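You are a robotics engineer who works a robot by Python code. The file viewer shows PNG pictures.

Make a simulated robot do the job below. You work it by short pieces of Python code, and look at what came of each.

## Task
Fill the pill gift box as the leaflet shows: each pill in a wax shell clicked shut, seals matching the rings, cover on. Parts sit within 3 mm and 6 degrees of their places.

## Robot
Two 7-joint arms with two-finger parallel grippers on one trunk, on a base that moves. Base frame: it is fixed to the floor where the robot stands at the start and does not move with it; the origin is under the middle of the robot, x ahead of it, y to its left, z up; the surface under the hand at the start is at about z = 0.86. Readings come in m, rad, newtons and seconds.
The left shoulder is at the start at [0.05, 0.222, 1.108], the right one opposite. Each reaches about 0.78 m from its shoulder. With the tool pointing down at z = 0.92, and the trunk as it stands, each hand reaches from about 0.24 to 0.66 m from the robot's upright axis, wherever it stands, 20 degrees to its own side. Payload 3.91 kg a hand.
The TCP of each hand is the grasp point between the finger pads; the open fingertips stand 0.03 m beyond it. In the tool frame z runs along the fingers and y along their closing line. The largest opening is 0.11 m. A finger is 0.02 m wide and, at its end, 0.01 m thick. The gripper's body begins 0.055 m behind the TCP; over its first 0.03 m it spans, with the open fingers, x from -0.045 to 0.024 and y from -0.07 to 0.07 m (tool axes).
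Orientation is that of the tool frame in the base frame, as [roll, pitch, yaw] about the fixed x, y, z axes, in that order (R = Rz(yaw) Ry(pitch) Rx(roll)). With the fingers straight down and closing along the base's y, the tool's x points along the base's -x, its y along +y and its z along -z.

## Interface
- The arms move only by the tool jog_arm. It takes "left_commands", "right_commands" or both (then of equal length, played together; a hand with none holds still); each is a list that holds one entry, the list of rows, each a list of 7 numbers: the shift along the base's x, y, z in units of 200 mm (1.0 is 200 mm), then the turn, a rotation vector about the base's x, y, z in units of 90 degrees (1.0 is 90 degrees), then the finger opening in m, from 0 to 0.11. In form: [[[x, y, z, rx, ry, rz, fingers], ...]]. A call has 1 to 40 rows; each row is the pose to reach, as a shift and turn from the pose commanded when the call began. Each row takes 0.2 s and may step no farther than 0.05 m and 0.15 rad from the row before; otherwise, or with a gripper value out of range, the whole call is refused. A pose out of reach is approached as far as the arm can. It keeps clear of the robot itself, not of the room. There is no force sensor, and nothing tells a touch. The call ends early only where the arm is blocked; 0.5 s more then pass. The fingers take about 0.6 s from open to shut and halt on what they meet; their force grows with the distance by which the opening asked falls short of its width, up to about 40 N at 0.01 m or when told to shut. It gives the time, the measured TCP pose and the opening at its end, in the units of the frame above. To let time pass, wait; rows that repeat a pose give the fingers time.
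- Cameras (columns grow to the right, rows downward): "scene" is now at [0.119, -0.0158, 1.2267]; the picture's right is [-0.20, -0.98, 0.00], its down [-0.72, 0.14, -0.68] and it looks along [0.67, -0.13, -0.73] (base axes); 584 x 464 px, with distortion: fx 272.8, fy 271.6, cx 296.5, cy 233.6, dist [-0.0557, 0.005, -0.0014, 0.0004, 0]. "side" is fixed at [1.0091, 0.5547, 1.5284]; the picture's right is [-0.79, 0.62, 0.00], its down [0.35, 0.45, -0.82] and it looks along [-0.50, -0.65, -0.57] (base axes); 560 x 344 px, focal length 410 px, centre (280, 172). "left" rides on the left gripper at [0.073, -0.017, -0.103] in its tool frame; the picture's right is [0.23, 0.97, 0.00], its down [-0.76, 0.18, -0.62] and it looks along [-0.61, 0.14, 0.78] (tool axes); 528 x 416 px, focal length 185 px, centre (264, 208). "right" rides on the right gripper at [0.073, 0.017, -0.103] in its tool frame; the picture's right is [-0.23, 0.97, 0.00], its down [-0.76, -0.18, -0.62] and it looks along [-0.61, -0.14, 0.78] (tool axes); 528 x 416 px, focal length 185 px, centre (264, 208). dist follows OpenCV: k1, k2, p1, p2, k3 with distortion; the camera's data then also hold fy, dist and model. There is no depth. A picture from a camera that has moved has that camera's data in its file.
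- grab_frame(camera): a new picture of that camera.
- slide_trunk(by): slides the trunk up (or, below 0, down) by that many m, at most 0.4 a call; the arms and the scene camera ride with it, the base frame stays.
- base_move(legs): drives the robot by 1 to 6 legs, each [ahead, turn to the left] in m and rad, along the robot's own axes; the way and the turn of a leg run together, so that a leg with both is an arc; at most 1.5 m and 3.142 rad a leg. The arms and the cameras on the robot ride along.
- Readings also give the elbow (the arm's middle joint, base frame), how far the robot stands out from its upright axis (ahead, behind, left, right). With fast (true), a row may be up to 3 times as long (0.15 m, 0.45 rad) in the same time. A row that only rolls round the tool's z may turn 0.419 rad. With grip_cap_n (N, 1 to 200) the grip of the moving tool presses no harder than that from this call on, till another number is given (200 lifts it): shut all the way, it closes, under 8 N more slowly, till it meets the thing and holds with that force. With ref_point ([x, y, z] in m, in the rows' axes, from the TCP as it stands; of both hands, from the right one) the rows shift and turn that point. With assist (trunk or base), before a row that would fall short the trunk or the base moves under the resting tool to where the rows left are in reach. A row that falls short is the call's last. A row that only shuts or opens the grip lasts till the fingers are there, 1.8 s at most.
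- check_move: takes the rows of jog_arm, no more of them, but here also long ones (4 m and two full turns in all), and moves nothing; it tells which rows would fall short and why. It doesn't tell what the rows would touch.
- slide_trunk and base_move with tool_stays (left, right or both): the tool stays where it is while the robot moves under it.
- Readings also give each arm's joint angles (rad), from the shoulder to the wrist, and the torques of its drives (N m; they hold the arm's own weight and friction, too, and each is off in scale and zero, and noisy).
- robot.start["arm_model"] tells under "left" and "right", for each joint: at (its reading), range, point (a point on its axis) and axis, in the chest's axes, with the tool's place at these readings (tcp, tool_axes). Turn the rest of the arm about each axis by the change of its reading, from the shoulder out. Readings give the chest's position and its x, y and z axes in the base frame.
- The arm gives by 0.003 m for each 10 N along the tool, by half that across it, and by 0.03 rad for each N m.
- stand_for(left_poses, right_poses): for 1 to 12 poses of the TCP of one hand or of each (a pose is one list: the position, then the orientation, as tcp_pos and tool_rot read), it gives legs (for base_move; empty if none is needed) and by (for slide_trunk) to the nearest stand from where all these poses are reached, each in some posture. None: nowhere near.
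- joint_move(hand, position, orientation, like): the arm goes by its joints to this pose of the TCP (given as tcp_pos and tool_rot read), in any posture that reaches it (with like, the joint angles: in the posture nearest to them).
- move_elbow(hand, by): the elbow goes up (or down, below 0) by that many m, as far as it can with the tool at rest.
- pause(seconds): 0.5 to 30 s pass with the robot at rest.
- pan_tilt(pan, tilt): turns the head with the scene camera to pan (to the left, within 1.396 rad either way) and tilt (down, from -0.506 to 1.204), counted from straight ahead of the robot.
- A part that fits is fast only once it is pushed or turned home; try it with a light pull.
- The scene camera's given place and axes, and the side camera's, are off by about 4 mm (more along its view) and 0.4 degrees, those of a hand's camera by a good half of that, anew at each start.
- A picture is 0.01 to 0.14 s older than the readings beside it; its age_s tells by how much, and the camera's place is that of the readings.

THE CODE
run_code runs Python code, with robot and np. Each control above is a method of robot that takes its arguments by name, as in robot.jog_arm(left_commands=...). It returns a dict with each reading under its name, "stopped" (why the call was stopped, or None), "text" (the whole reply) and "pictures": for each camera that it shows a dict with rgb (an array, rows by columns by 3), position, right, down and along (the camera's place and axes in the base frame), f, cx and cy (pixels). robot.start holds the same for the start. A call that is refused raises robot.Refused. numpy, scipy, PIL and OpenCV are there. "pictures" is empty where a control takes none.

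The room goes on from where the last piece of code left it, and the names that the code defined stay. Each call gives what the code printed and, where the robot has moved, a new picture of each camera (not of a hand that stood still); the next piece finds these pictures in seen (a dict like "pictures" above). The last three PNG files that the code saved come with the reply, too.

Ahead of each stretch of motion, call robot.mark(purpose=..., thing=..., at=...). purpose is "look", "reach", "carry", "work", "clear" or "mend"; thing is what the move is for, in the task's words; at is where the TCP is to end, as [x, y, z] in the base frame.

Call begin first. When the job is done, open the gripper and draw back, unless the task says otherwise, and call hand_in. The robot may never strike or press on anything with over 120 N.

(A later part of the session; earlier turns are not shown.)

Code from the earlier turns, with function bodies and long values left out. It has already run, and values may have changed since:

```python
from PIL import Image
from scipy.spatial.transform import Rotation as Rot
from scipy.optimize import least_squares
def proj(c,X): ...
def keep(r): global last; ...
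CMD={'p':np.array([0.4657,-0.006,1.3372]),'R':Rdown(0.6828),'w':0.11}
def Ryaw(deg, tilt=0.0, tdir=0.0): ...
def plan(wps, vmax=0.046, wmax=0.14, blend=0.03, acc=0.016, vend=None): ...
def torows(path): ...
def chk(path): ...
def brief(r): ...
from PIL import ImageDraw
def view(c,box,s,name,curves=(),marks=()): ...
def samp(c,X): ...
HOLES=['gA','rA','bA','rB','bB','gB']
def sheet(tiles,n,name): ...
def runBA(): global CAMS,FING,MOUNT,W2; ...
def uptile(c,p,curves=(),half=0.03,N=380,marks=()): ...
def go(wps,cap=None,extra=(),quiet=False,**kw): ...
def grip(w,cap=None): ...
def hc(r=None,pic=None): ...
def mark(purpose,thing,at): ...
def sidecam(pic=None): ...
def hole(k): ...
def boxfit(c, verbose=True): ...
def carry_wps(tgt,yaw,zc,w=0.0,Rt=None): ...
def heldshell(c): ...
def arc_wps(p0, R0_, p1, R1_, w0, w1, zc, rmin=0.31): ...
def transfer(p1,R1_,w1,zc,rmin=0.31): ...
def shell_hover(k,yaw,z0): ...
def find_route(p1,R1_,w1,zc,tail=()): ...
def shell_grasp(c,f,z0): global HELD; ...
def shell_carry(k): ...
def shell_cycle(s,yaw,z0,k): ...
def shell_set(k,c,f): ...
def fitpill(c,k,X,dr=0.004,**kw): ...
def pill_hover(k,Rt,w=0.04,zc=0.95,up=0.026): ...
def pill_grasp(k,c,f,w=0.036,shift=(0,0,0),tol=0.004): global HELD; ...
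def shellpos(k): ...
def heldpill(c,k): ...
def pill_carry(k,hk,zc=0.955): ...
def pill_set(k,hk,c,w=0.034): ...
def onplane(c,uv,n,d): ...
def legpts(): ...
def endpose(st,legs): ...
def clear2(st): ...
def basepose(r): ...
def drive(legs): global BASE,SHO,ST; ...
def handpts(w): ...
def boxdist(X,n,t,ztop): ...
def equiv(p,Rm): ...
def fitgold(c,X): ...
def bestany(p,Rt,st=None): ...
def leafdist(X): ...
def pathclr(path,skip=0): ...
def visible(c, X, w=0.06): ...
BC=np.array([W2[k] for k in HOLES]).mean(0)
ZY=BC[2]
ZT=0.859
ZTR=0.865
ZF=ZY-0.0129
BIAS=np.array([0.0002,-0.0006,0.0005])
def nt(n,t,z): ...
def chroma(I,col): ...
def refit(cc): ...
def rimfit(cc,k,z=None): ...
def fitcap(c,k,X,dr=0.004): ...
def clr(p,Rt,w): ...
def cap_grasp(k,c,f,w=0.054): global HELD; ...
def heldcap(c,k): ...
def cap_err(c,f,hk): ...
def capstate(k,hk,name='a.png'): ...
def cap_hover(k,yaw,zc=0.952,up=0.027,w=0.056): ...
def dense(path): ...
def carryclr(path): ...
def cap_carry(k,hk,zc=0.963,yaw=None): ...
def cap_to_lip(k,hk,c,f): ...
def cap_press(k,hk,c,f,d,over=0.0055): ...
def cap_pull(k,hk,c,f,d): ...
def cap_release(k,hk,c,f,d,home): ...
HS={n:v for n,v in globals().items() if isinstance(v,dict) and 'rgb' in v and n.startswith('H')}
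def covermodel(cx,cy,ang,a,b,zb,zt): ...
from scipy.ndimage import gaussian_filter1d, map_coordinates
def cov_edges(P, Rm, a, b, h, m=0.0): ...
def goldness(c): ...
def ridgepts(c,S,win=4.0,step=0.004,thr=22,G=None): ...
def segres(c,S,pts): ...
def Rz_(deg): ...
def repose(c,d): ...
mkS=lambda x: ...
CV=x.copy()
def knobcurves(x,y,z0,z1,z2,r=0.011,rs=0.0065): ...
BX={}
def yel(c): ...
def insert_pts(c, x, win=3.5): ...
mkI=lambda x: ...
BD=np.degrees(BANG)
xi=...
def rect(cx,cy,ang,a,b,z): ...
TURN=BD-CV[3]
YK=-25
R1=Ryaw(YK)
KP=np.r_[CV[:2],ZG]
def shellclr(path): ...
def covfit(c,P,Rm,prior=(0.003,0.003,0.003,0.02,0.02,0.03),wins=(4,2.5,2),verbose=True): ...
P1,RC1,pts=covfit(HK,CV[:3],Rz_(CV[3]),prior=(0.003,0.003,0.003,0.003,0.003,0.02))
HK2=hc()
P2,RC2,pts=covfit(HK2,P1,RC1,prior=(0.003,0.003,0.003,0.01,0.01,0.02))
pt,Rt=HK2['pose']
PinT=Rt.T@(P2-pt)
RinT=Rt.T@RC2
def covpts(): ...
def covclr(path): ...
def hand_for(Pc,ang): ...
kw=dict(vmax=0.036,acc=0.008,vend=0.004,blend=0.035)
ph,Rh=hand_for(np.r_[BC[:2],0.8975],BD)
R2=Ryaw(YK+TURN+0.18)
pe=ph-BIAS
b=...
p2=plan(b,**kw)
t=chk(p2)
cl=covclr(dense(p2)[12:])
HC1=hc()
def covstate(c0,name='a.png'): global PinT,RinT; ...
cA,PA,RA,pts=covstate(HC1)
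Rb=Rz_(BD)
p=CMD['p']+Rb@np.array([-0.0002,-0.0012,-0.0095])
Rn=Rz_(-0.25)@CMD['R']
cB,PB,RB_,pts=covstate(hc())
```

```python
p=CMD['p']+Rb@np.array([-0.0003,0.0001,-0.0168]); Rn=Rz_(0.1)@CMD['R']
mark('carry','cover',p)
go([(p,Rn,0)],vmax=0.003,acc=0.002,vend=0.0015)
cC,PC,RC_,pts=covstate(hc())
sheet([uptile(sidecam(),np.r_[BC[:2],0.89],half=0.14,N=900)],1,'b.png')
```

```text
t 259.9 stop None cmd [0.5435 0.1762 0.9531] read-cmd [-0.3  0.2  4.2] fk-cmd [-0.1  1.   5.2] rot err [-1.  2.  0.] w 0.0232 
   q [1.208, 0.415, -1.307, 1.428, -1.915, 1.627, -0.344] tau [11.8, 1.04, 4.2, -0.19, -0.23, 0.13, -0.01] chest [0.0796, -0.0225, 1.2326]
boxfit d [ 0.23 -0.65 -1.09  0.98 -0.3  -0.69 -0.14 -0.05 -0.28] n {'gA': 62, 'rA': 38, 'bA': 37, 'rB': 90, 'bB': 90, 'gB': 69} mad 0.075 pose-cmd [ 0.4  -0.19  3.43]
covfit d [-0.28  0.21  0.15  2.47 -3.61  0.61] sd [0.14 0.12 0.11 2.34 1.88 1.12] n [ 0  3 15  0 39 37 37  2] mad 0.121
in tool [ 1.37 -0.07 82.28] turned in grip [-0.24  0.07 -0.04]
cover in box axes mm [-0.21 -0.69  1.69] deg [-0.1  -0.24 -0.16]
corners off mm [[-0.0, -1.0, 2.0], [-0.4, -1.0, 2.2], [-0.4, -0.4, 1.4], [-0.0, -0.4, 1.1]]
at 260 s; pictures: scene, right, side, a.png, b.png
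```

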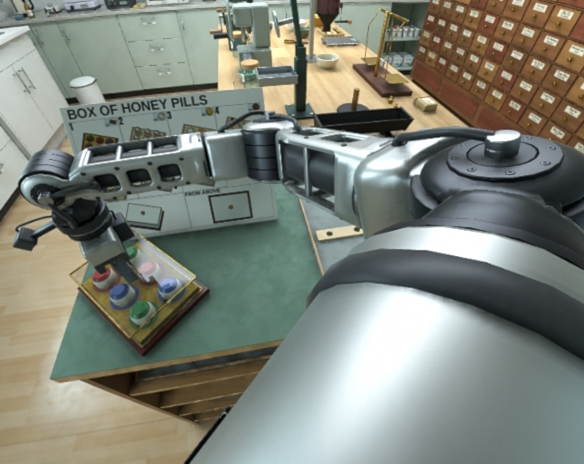

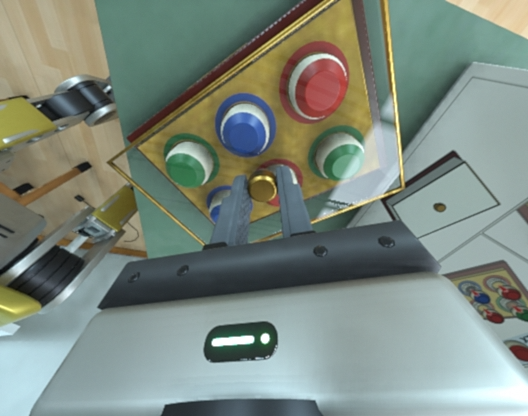

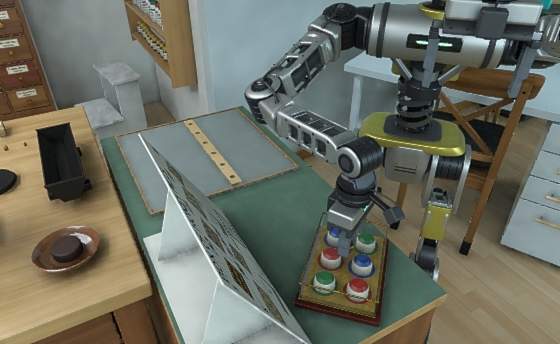

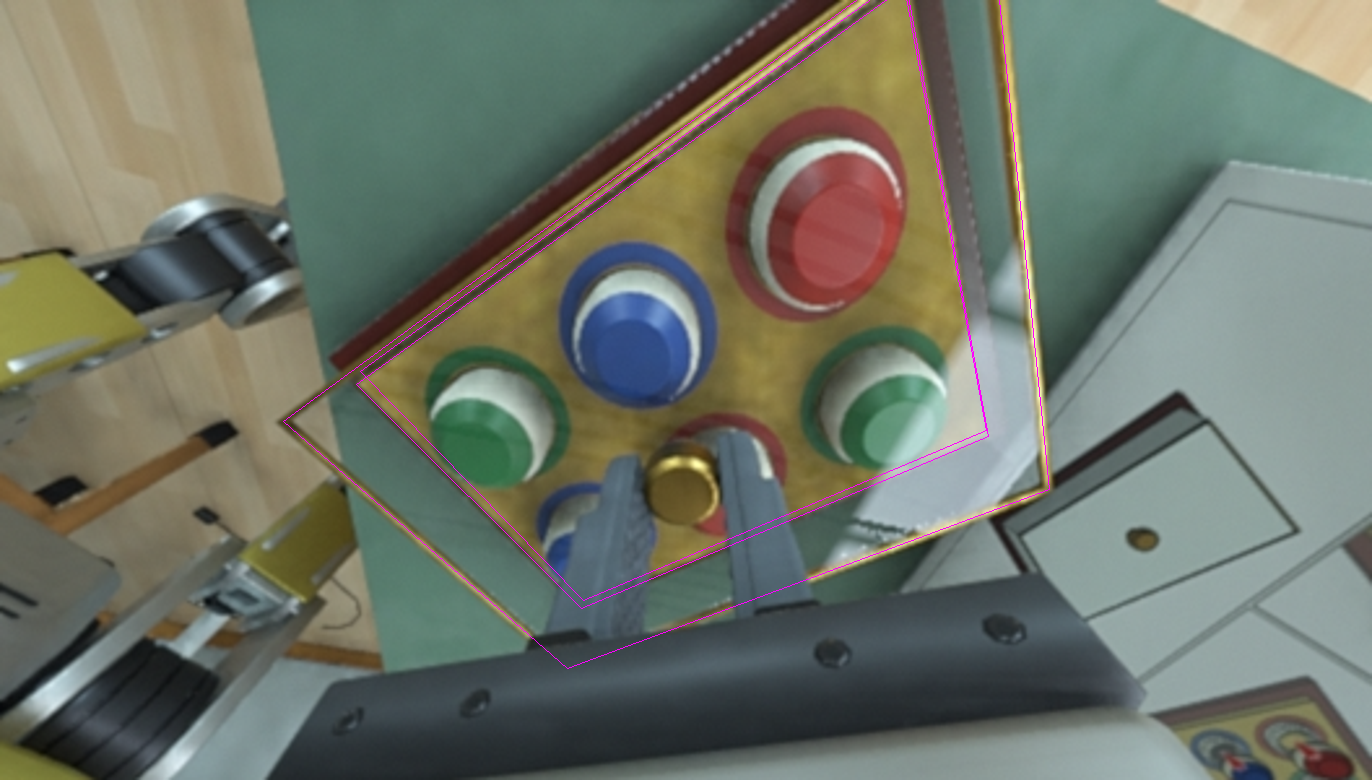

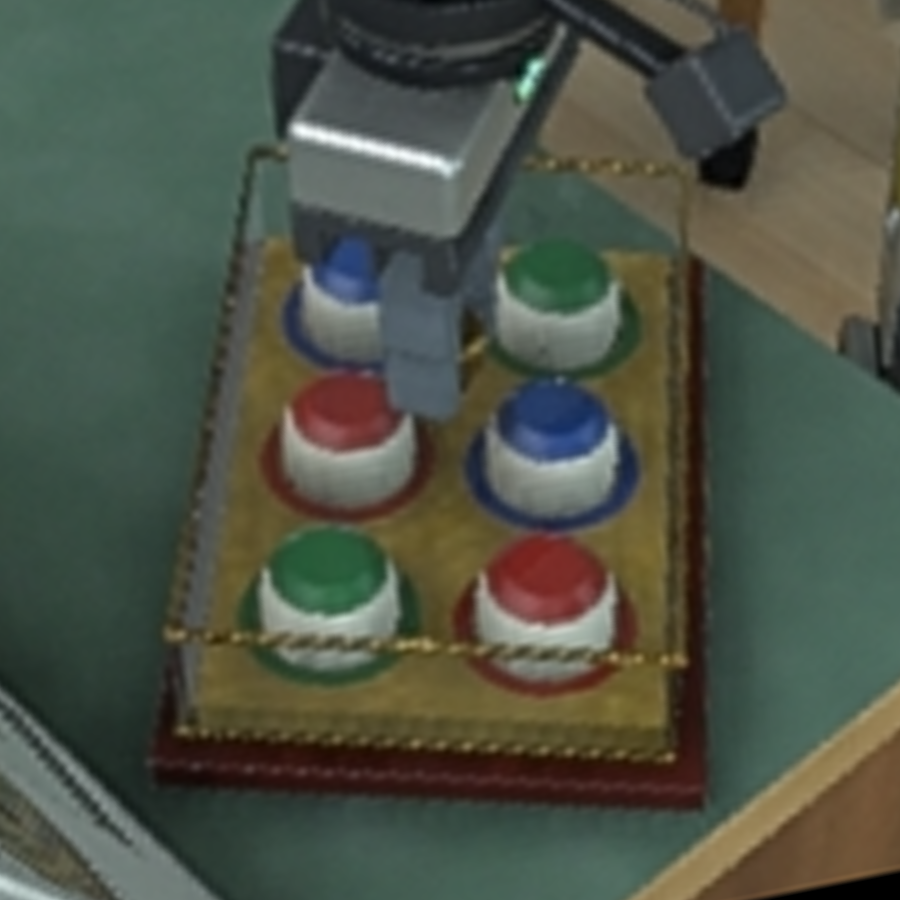

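```python
BX.update(cA=cA,cB=cB,cC=cC)
def plate_pts(c,x,win=4.0):
    H,W=c['rgb'].shape[:2]; S=mkP(x); out=[]
    for i,(A,B) in enumerate(S):
        L=np.linalg.norm(B-A); m=(A+B)/2-np.r_[BC[:2],x[2]]; m/=np.linalg.norm(m)
        if (c['position']-A)@m>-0.002: continue
        for s in np.arange(0.006,L-0.006,0.003):
            X=A+(B-A)*s/L
            if (X-c['position'])@c['along']<0.02: continue
            uv,u2,u3=proj(c,[X,X+(B-A)/L*0.001,X+m*0.001])
            if not(6<uv[0]<W-6 and 6<uv[1]<H-6): continue
            t=(u2-uv)/np.linalg.norm(u2-uv); n=np.array([-t[1],t[0]]); n*=np.sign(n@(u3-uv))
            o=np.arange(-win,win+.01,0.25); pts=uv+o[:,None,None]*n+np.array([-1,0,1])[None,:,None]*t-0.5
            rgb=np.stack([map_coordinates(c['rgb'][...,j].astype(float),[pts[...,1],pts[...,0]],order=1,mode='nearest').mean(1) for j in range(3)],1)
            a,b=rgb[:3].mean(0),rgb[-3:].mean(0)
            if not(a[0]>a[1]+12 and a[1]-a[2]<12 and b[1]>b[0]+15): continue
            pr=rgb[:,0]-rgb[:,1]; g=-np.gradient(gaussian_filter1d(pr,2)); k=g.argmax()
            if k<3 or k>len(o)-4: continue
            oo=o[k]+0.25*0.5*(g[k-1]-g[k+1])/(g[k-1]-2*g[k]+g[k+1])
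            out.append((i,*(uv+n*oo),0))
    return np.array(out).reshape(-1,4)
mkP=lambda x: cov_edges(np.r_[BC[:2],x[2]],Rz_(BD),x[0],x[1],0)[:4]
xp=np.array([0.116,0.084,0.872])
for it in range(3):
    PP={k:plate_pts(cc,xp,4.0 if it==0 else 2.5) for k,cc in BX.items()}
    o=least_squares(lambda z: np.concatenate([segres(BX[k],mkP(z),PP[k]) for k in BX])/0.4,xp,loss='soft_l1',x_scale=1e-3); xp=o.x
    print(np.round(xp,5),np.median(np.abs(o.fun))*0.4,len(o.fun),np.round(np.sqrt(np.diag(np.linalg.inv(o.jac.T@o.jac)))*1000,2))
print('cover bottom rod z',PC[2],'on tray: rod',CV[2],'tray',ZTR)
sd=sidecam(); cur=[rect(*BC[:2],BD,xp[0],xp[1],xp[2]),rect(*BC[:2],BD,xp[0],xp[1],ZT)]
pe_=np.r_[BC[:2],0.875]+Rb@np.array([0.103,0,0])
sheet([uptile(sd,pe_,half=0.1,N=800),uptile(sd,pe_,half=0.1,N=800,curves=cur+[np.array(s) for s in cov_edges(PC,RC_,*CV[4:7])])],2,'a.png')
sc=robot.grab_frame(camera='scene')['pictures']['scene']; Image.fromarray(sc['rgb']).crop((50,220,230,370)).resize((1260,1050),Image.BICUBIC).save('b.png')
```

```text
[0.1132 0.0809 0.8706] 0.08156559361919707 126 [0.14 0.09 0.2 ]
[0.1127 0.0807 0.8707] 0.17914432724210383 1558 [0.02 0.02 0.05]
[0.1127 0.0807 0.8707] 0.1886479819072969 1371 [0.03 0.02 0.06]
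cover bottom rod z 0.8742753949765646 on tray: rod 0.8660235202816506 tray 0.865
at 260 s; pictures: a.png, b.png
```

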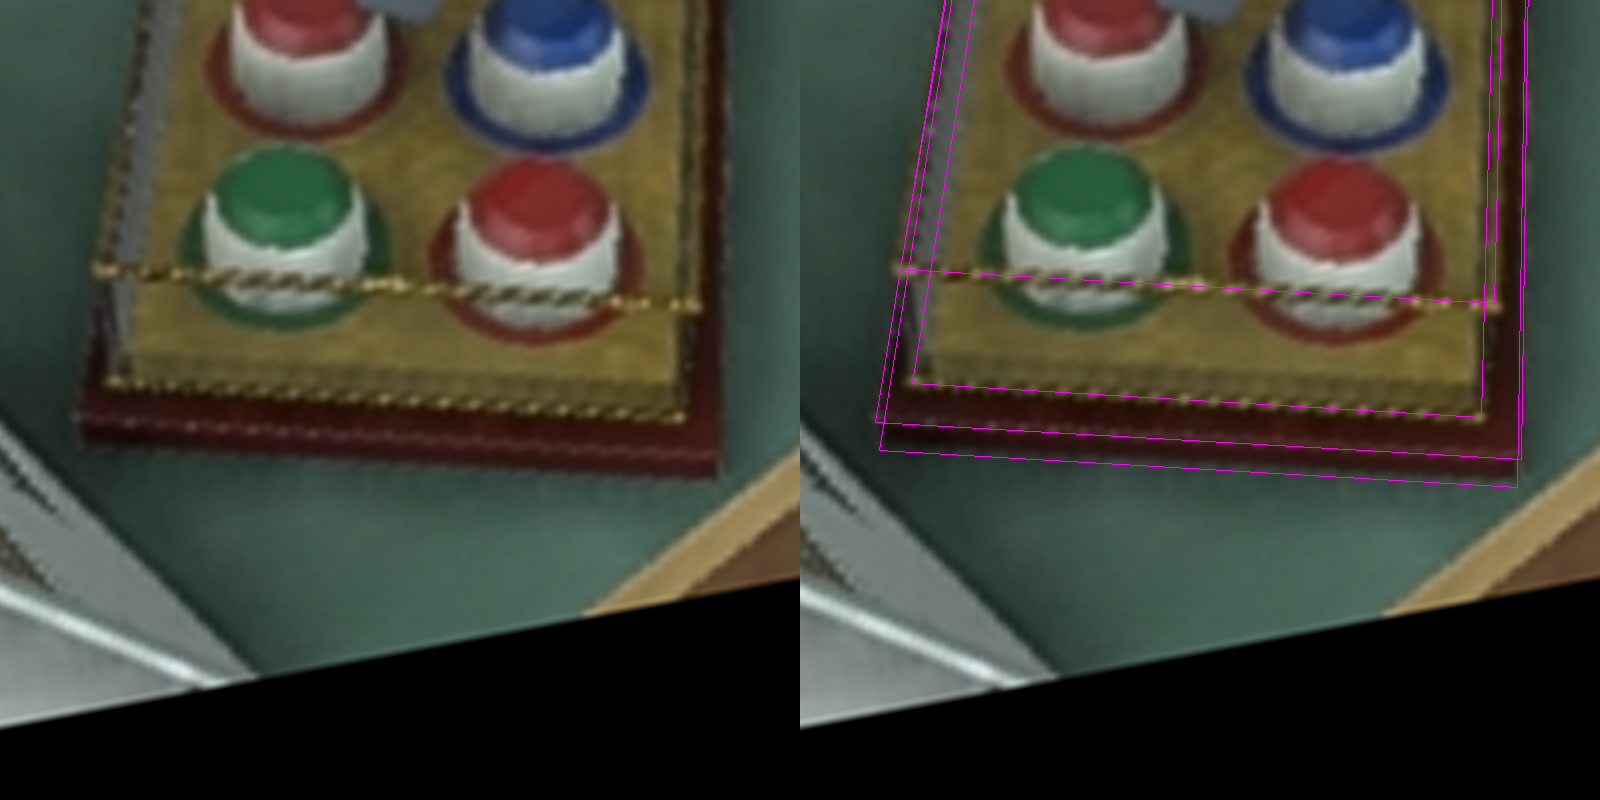

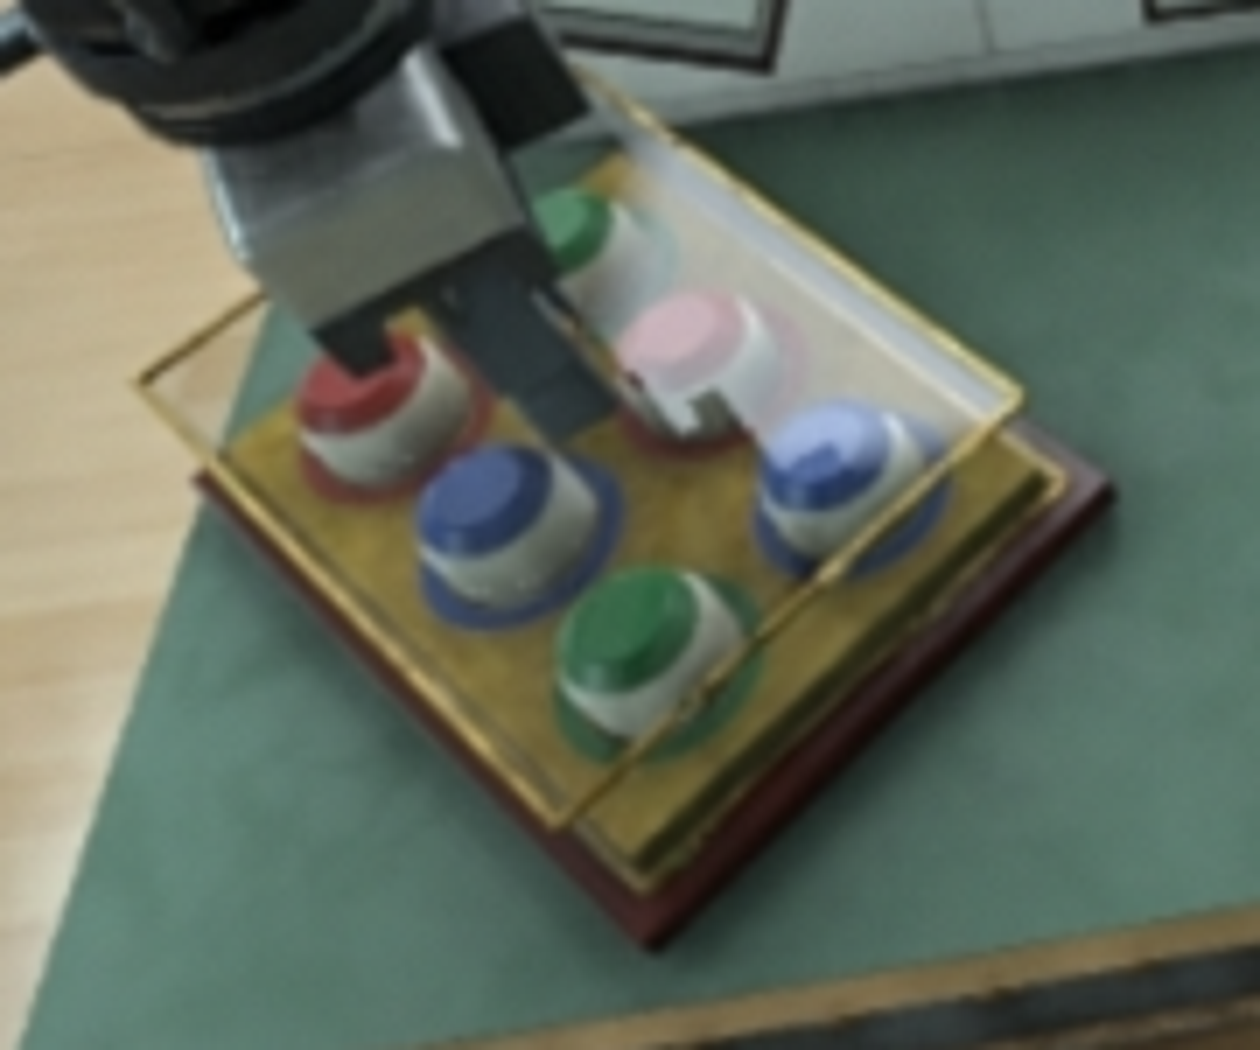

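```python
allc=dict(CAMS); allc.update(HS)
S=mkI(xi); res=[]
for k,cc in allc.items():
    H,W=cc['rgb'].shape[:2]
    for i,(A,B) in enumerate(S):
        m=(A+B)/2-np.r_[xi[:2],ZY]; m/=np.linalg.norm(m); M=(A+B)/2
        if (M-np.array(cc['position']))@np.array(cc['along'])<0.03: continue
        if (np.array(cc['position'])-A)@m<0.03: continue
        uv=proj(cc,[M,M-[0,0,0.012]]); t=proj(cc,M+(B-A)*0.01)[0]-uv[0]; t/=np.linalg.norm(t); hpx=abs(np.cross(t,uv[1]-uv[0]))
        if 5<uv[0,0]<W-5 and 5<uv[0,1]<H-5 and hpx>3.5: res.append((round(hpx,1),k,i,np.round(uv[0])))
res.sort(key=lambda r:-r[0]); print(res)
tl=[]
for hpx,k,i,uv in res[:12]:
    A,B=S[i]; cc=allc[k]; s=np.linspace(0.2,0.8,300); z=np.linspace(0.008,-0.024,161)
    X=A+(B-A)*s[None,:,None]+np.array([0,0,1.])*z[:,None,None]; im=np.nan_to_num(samp(cc,X)).astype(np.uint8)
    I=Image.fromarray(im).resize((450,322)); dr=ImageDraw.Draw(I); dr.text((3,3),f'{k} {i}',fill=(255,255,255))
    for zz in (0,-0.012): dr.line([(0,(0.008-zz)/0.032*322),(30,(0.008-zz)/0.032*322)],fill=(255,0,255))
    tl.append(I)
sheet(tl,3,'a.png')
```

```text
[(np.float64(9.6), 'R2', 2, array([486.,  92.])), (np.float64(5.0), 'S0', 2, array([180., 236.])), (np.float64(4.4), 'H11', 3, array([201.,  86.])), (np.float64(4.1), 'D0', 0, array([337., 303.])), (np.float64(3.9), 'H14', 3, array([212.,  94.])), (np.float64(3.8), 'R0', 2, array([468., 112.])), (np.float64(3.5), 'H10', 3, array([211.,  88.]))]
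at 260 s; pictures: a.png
```

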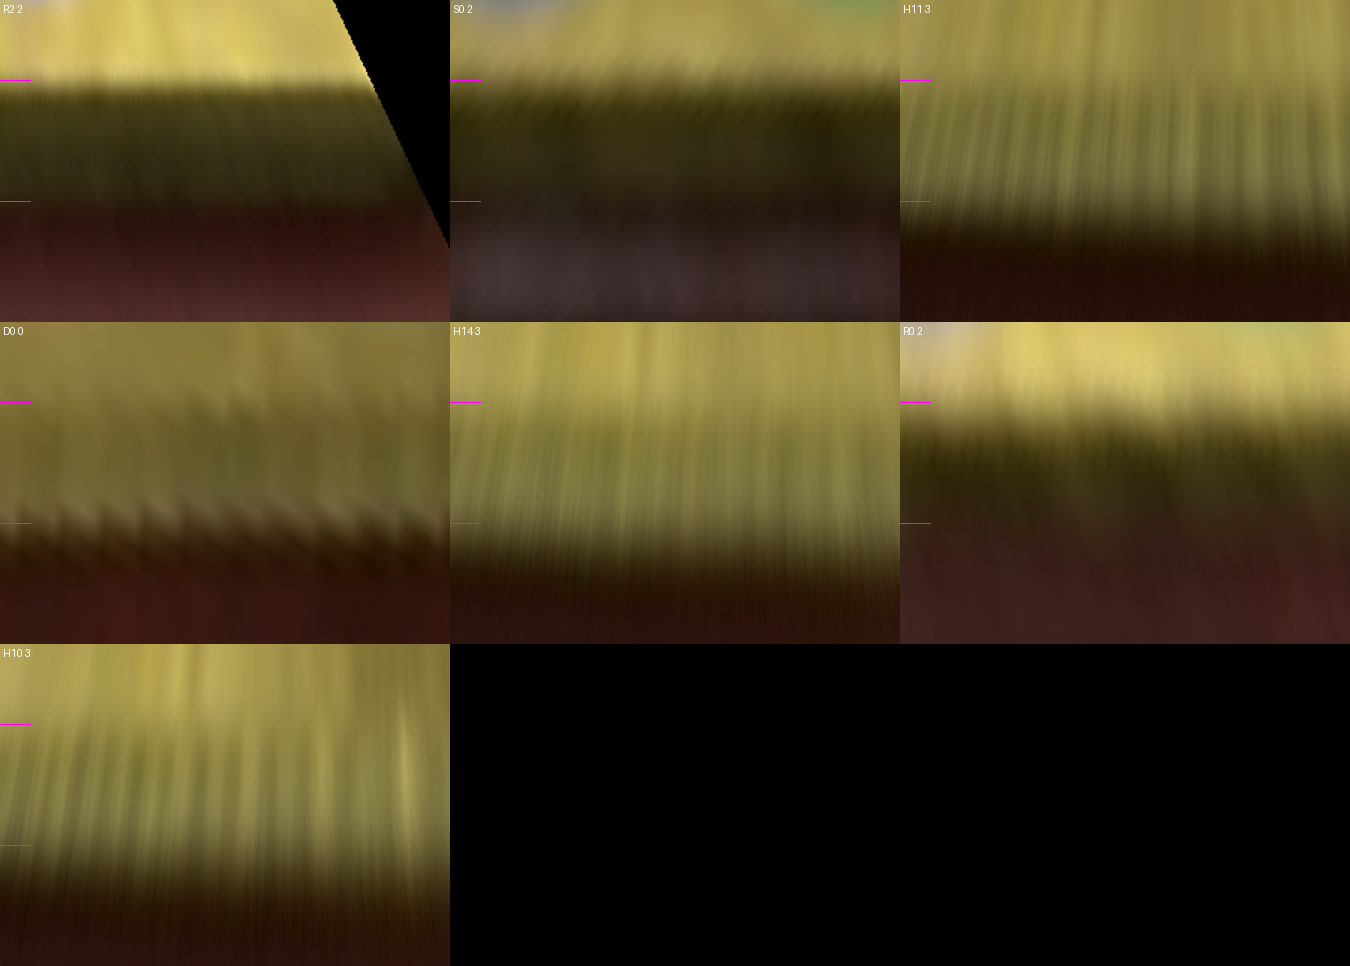

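```python
p=CMD['p']+np.array([0,0,0.003]); Rn=CMD['R']
pf=np.array([0.51,0.10,1.07])
mark('clear','cover',pf)
path=[(p,Rn,0.0),(p,Rn,0.05)]
r=keep(robot.jog_arm(right_commands=[torows(path)])); CMD.update(p=p,w=0.05); brief(r)
assert r['right_width']>0.045
cD,PD,RD,pts=covstate(hc(),None)
w=[(p+[0,0,0.075],Rn,0.07),(pf,Rn,0.09)]
t=chk(plan(w)); print(t,pathclr(dense(plan(w)))['leaf']); assert t.startswith('every')
go(w)
cE=boxfit(hc()); PE,RE,pts=covfit(cE,PD,RD)
print('cover in box axes mm',np.round(Rb.T@(PE-np.r_[BC[:2],0.8742])*1000,2),'deg',np.round(Rot.from_matrix(Rb.T@RE).as_euler('xyz',degrees=True),2))
view(cE,(120,0,460,260),4,'a.png')
sheet([uptile(sidecam(),np.r_[BC[:2],0.89],half=0.14,N=900)],1,'b.png')
sc=robot.grab_frame(camera='scene')['pictures']['scene']; Image.fromarray(sc['rgb']).crop((50,220,230,370)).resize((1260,1050),Image.BICUBIC).save('c.png')
```

```text
t 260.6 stop None cmd [0.5435 0.1762 0.9561] read-cmd [ 0.2 -1.3  1.5] fk-cmd [ 1.8 -1.2  1.8] rot err [-1.  2.  0.] w 0.0504 
   q [1.208, 0.421, -1.307, 1.431, -1.915, 1.628, -0.344] tau [14.0, -0.17, 5.97, 1.37, 0.04, -0.07, 0.02] chest [0.0801, -0.0226, 1.2324]
boxfit d [ 0.39 -0.4  -0.77  0.58  0.1  -0.62 -0.16 -0.01 -0.29] n {'gA': 55, 'rA': 30, 'bA': 46, 'rB': 90, 'bB': 90, 'gB': 71} mad 0.076 pose-cmd [ 1.2  -1.92  0.27]
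covfit d [-1.62  2.39  0.62  4.1  -7.76  0.54] sd [0.15 0.14 0.11 2.8  2.1  1.44] n [ 0  6 12  0 38 39 30  1] mad 0.134
in tool [ 3.87 -0.62 81.81] turned in grip [-0.5   0.08 -0.03]
cover in box axes mm [-0.34 -0.05  2.01] deg [-0.19 -0.52 -0.19]
corners off mm [[-0.1, -0.4, 2.7], [-0.6, -0.4, 3.2], [-0.6, 0.3, 1.3], [-0.1, 0.3, 0.8]]
every row is in reach 130.7
t 262.6 stop None cmd [0.51 0.1  1.07] read-cmd [-0.3 -1.1  2. ] fk-cmd [-0.7 -0.4  0.3] rot err [-1. -1.  0.] w 0.0903 
   q [1.429, 0.679, -1.297, 1.861, -1.627, 1.782, -0.141] tau [12.7, -0.23, 6.25, -0.01, 0.0, -0.04, 0.07] chest [0.0796, -0.0223, 1.2311]
boxfit d [ 0.67  0.1  -0.88  0.82  1.99 -0.37 -0.23 -0.09 -0.25] n {'gA': 89, 'rA': 70, 'bA': 90, 'rB': 37, 'bB': 65, 'gB': 90} mad 0.083 pose-cmd [ 0.69 -1.05  0.62]
covfit d [ 0.62 -0.57 -0.71 -5.71  3.75 -0.94] sd [0.08 0.16 0.17 5.07 4.15 0.81] n [ 0  0  0  0 19 63 42 18] mad 0.04
cover in box axes mm [-0.17 -0.87 -0.32] deg [-0.33 -0.16 -0.24]
at 263 s; pictures: scene, right, side, a.png, b.png, c.png
```

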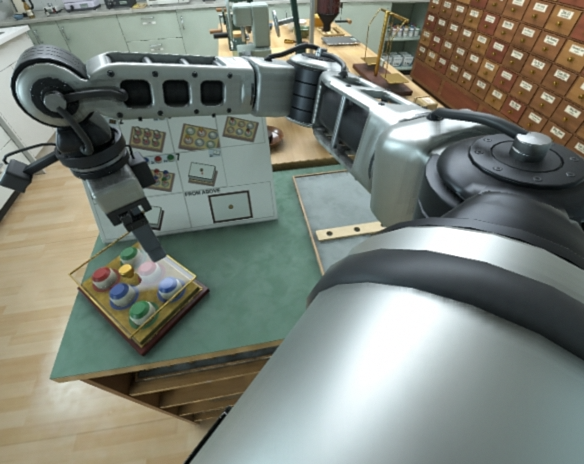

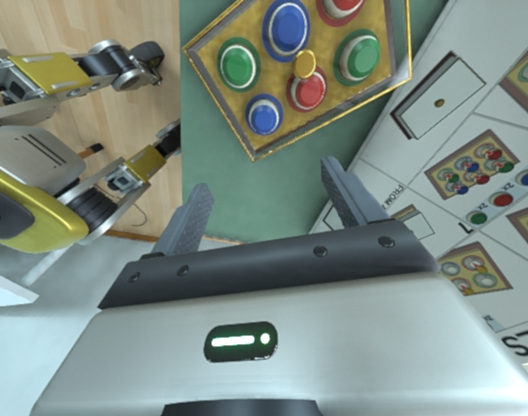

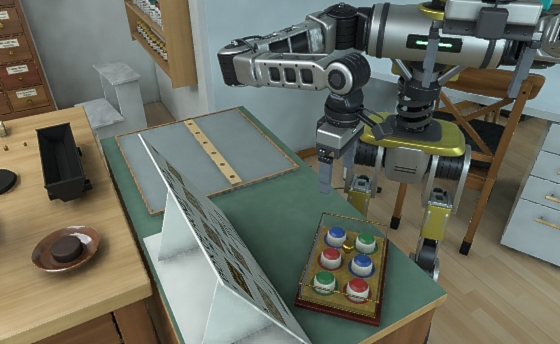

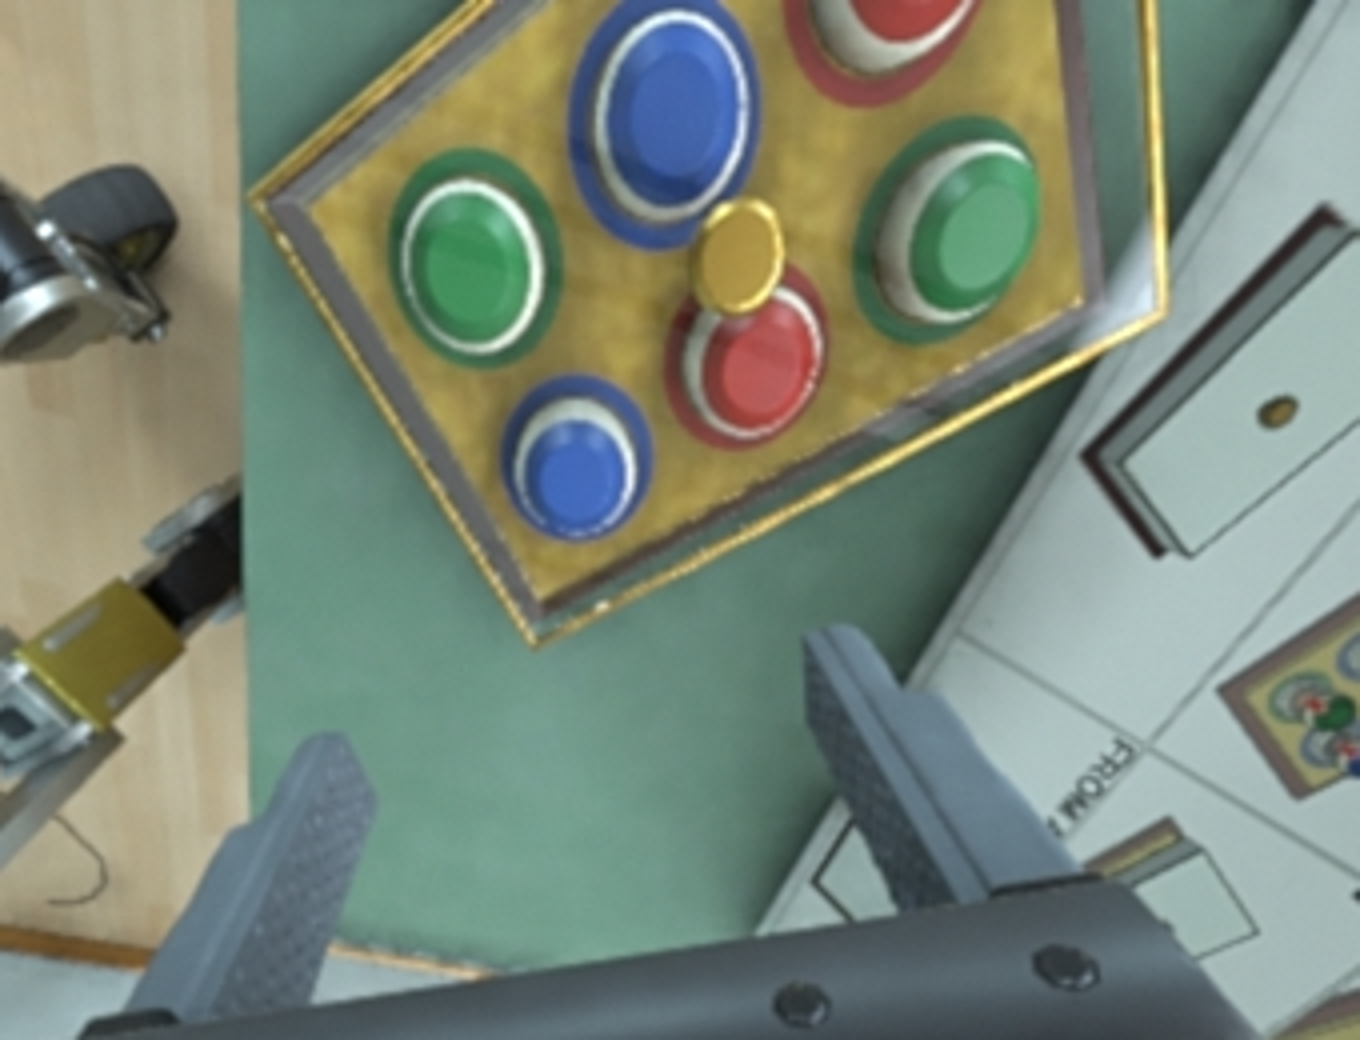

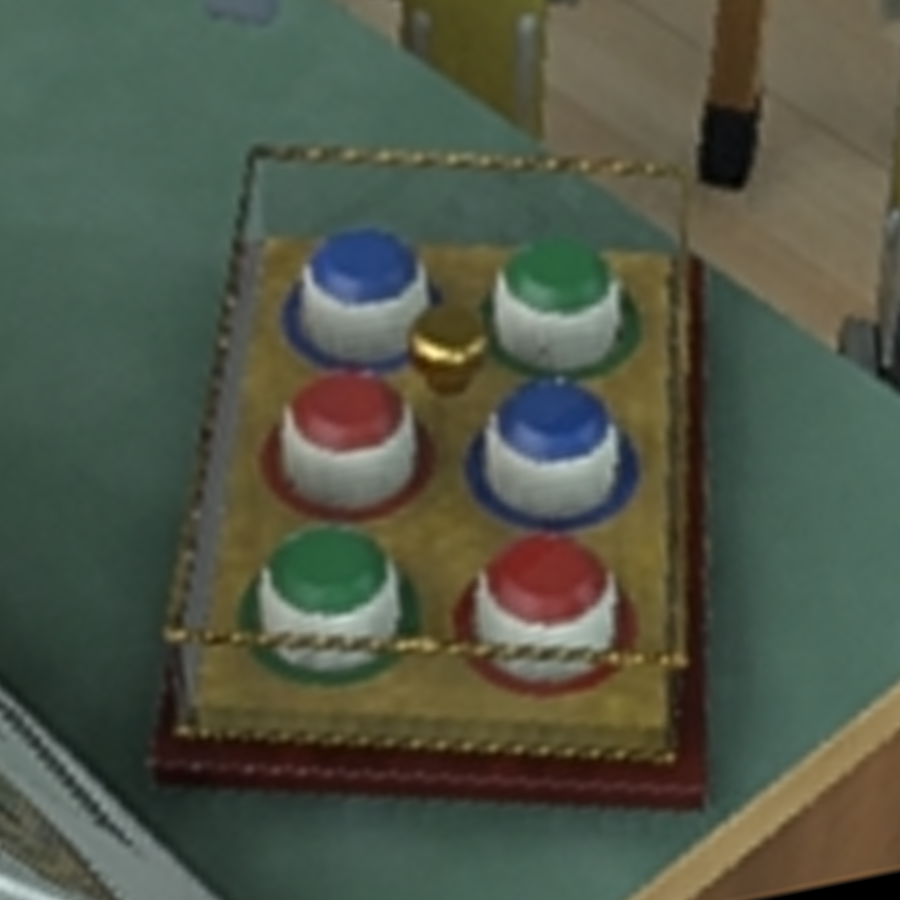

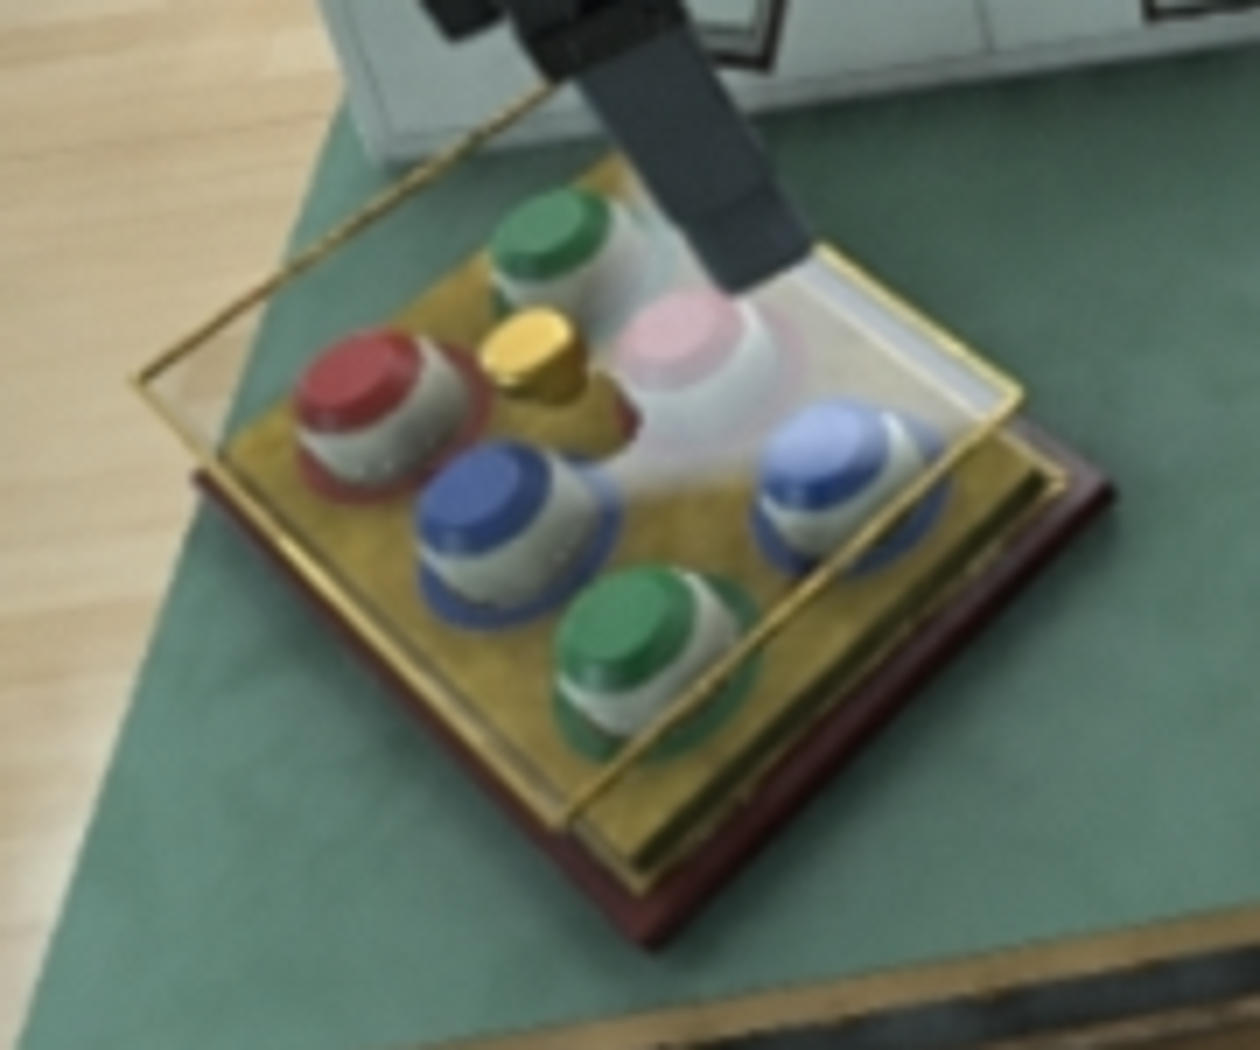

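Request:
hand_in()

```text
Handed in.
```

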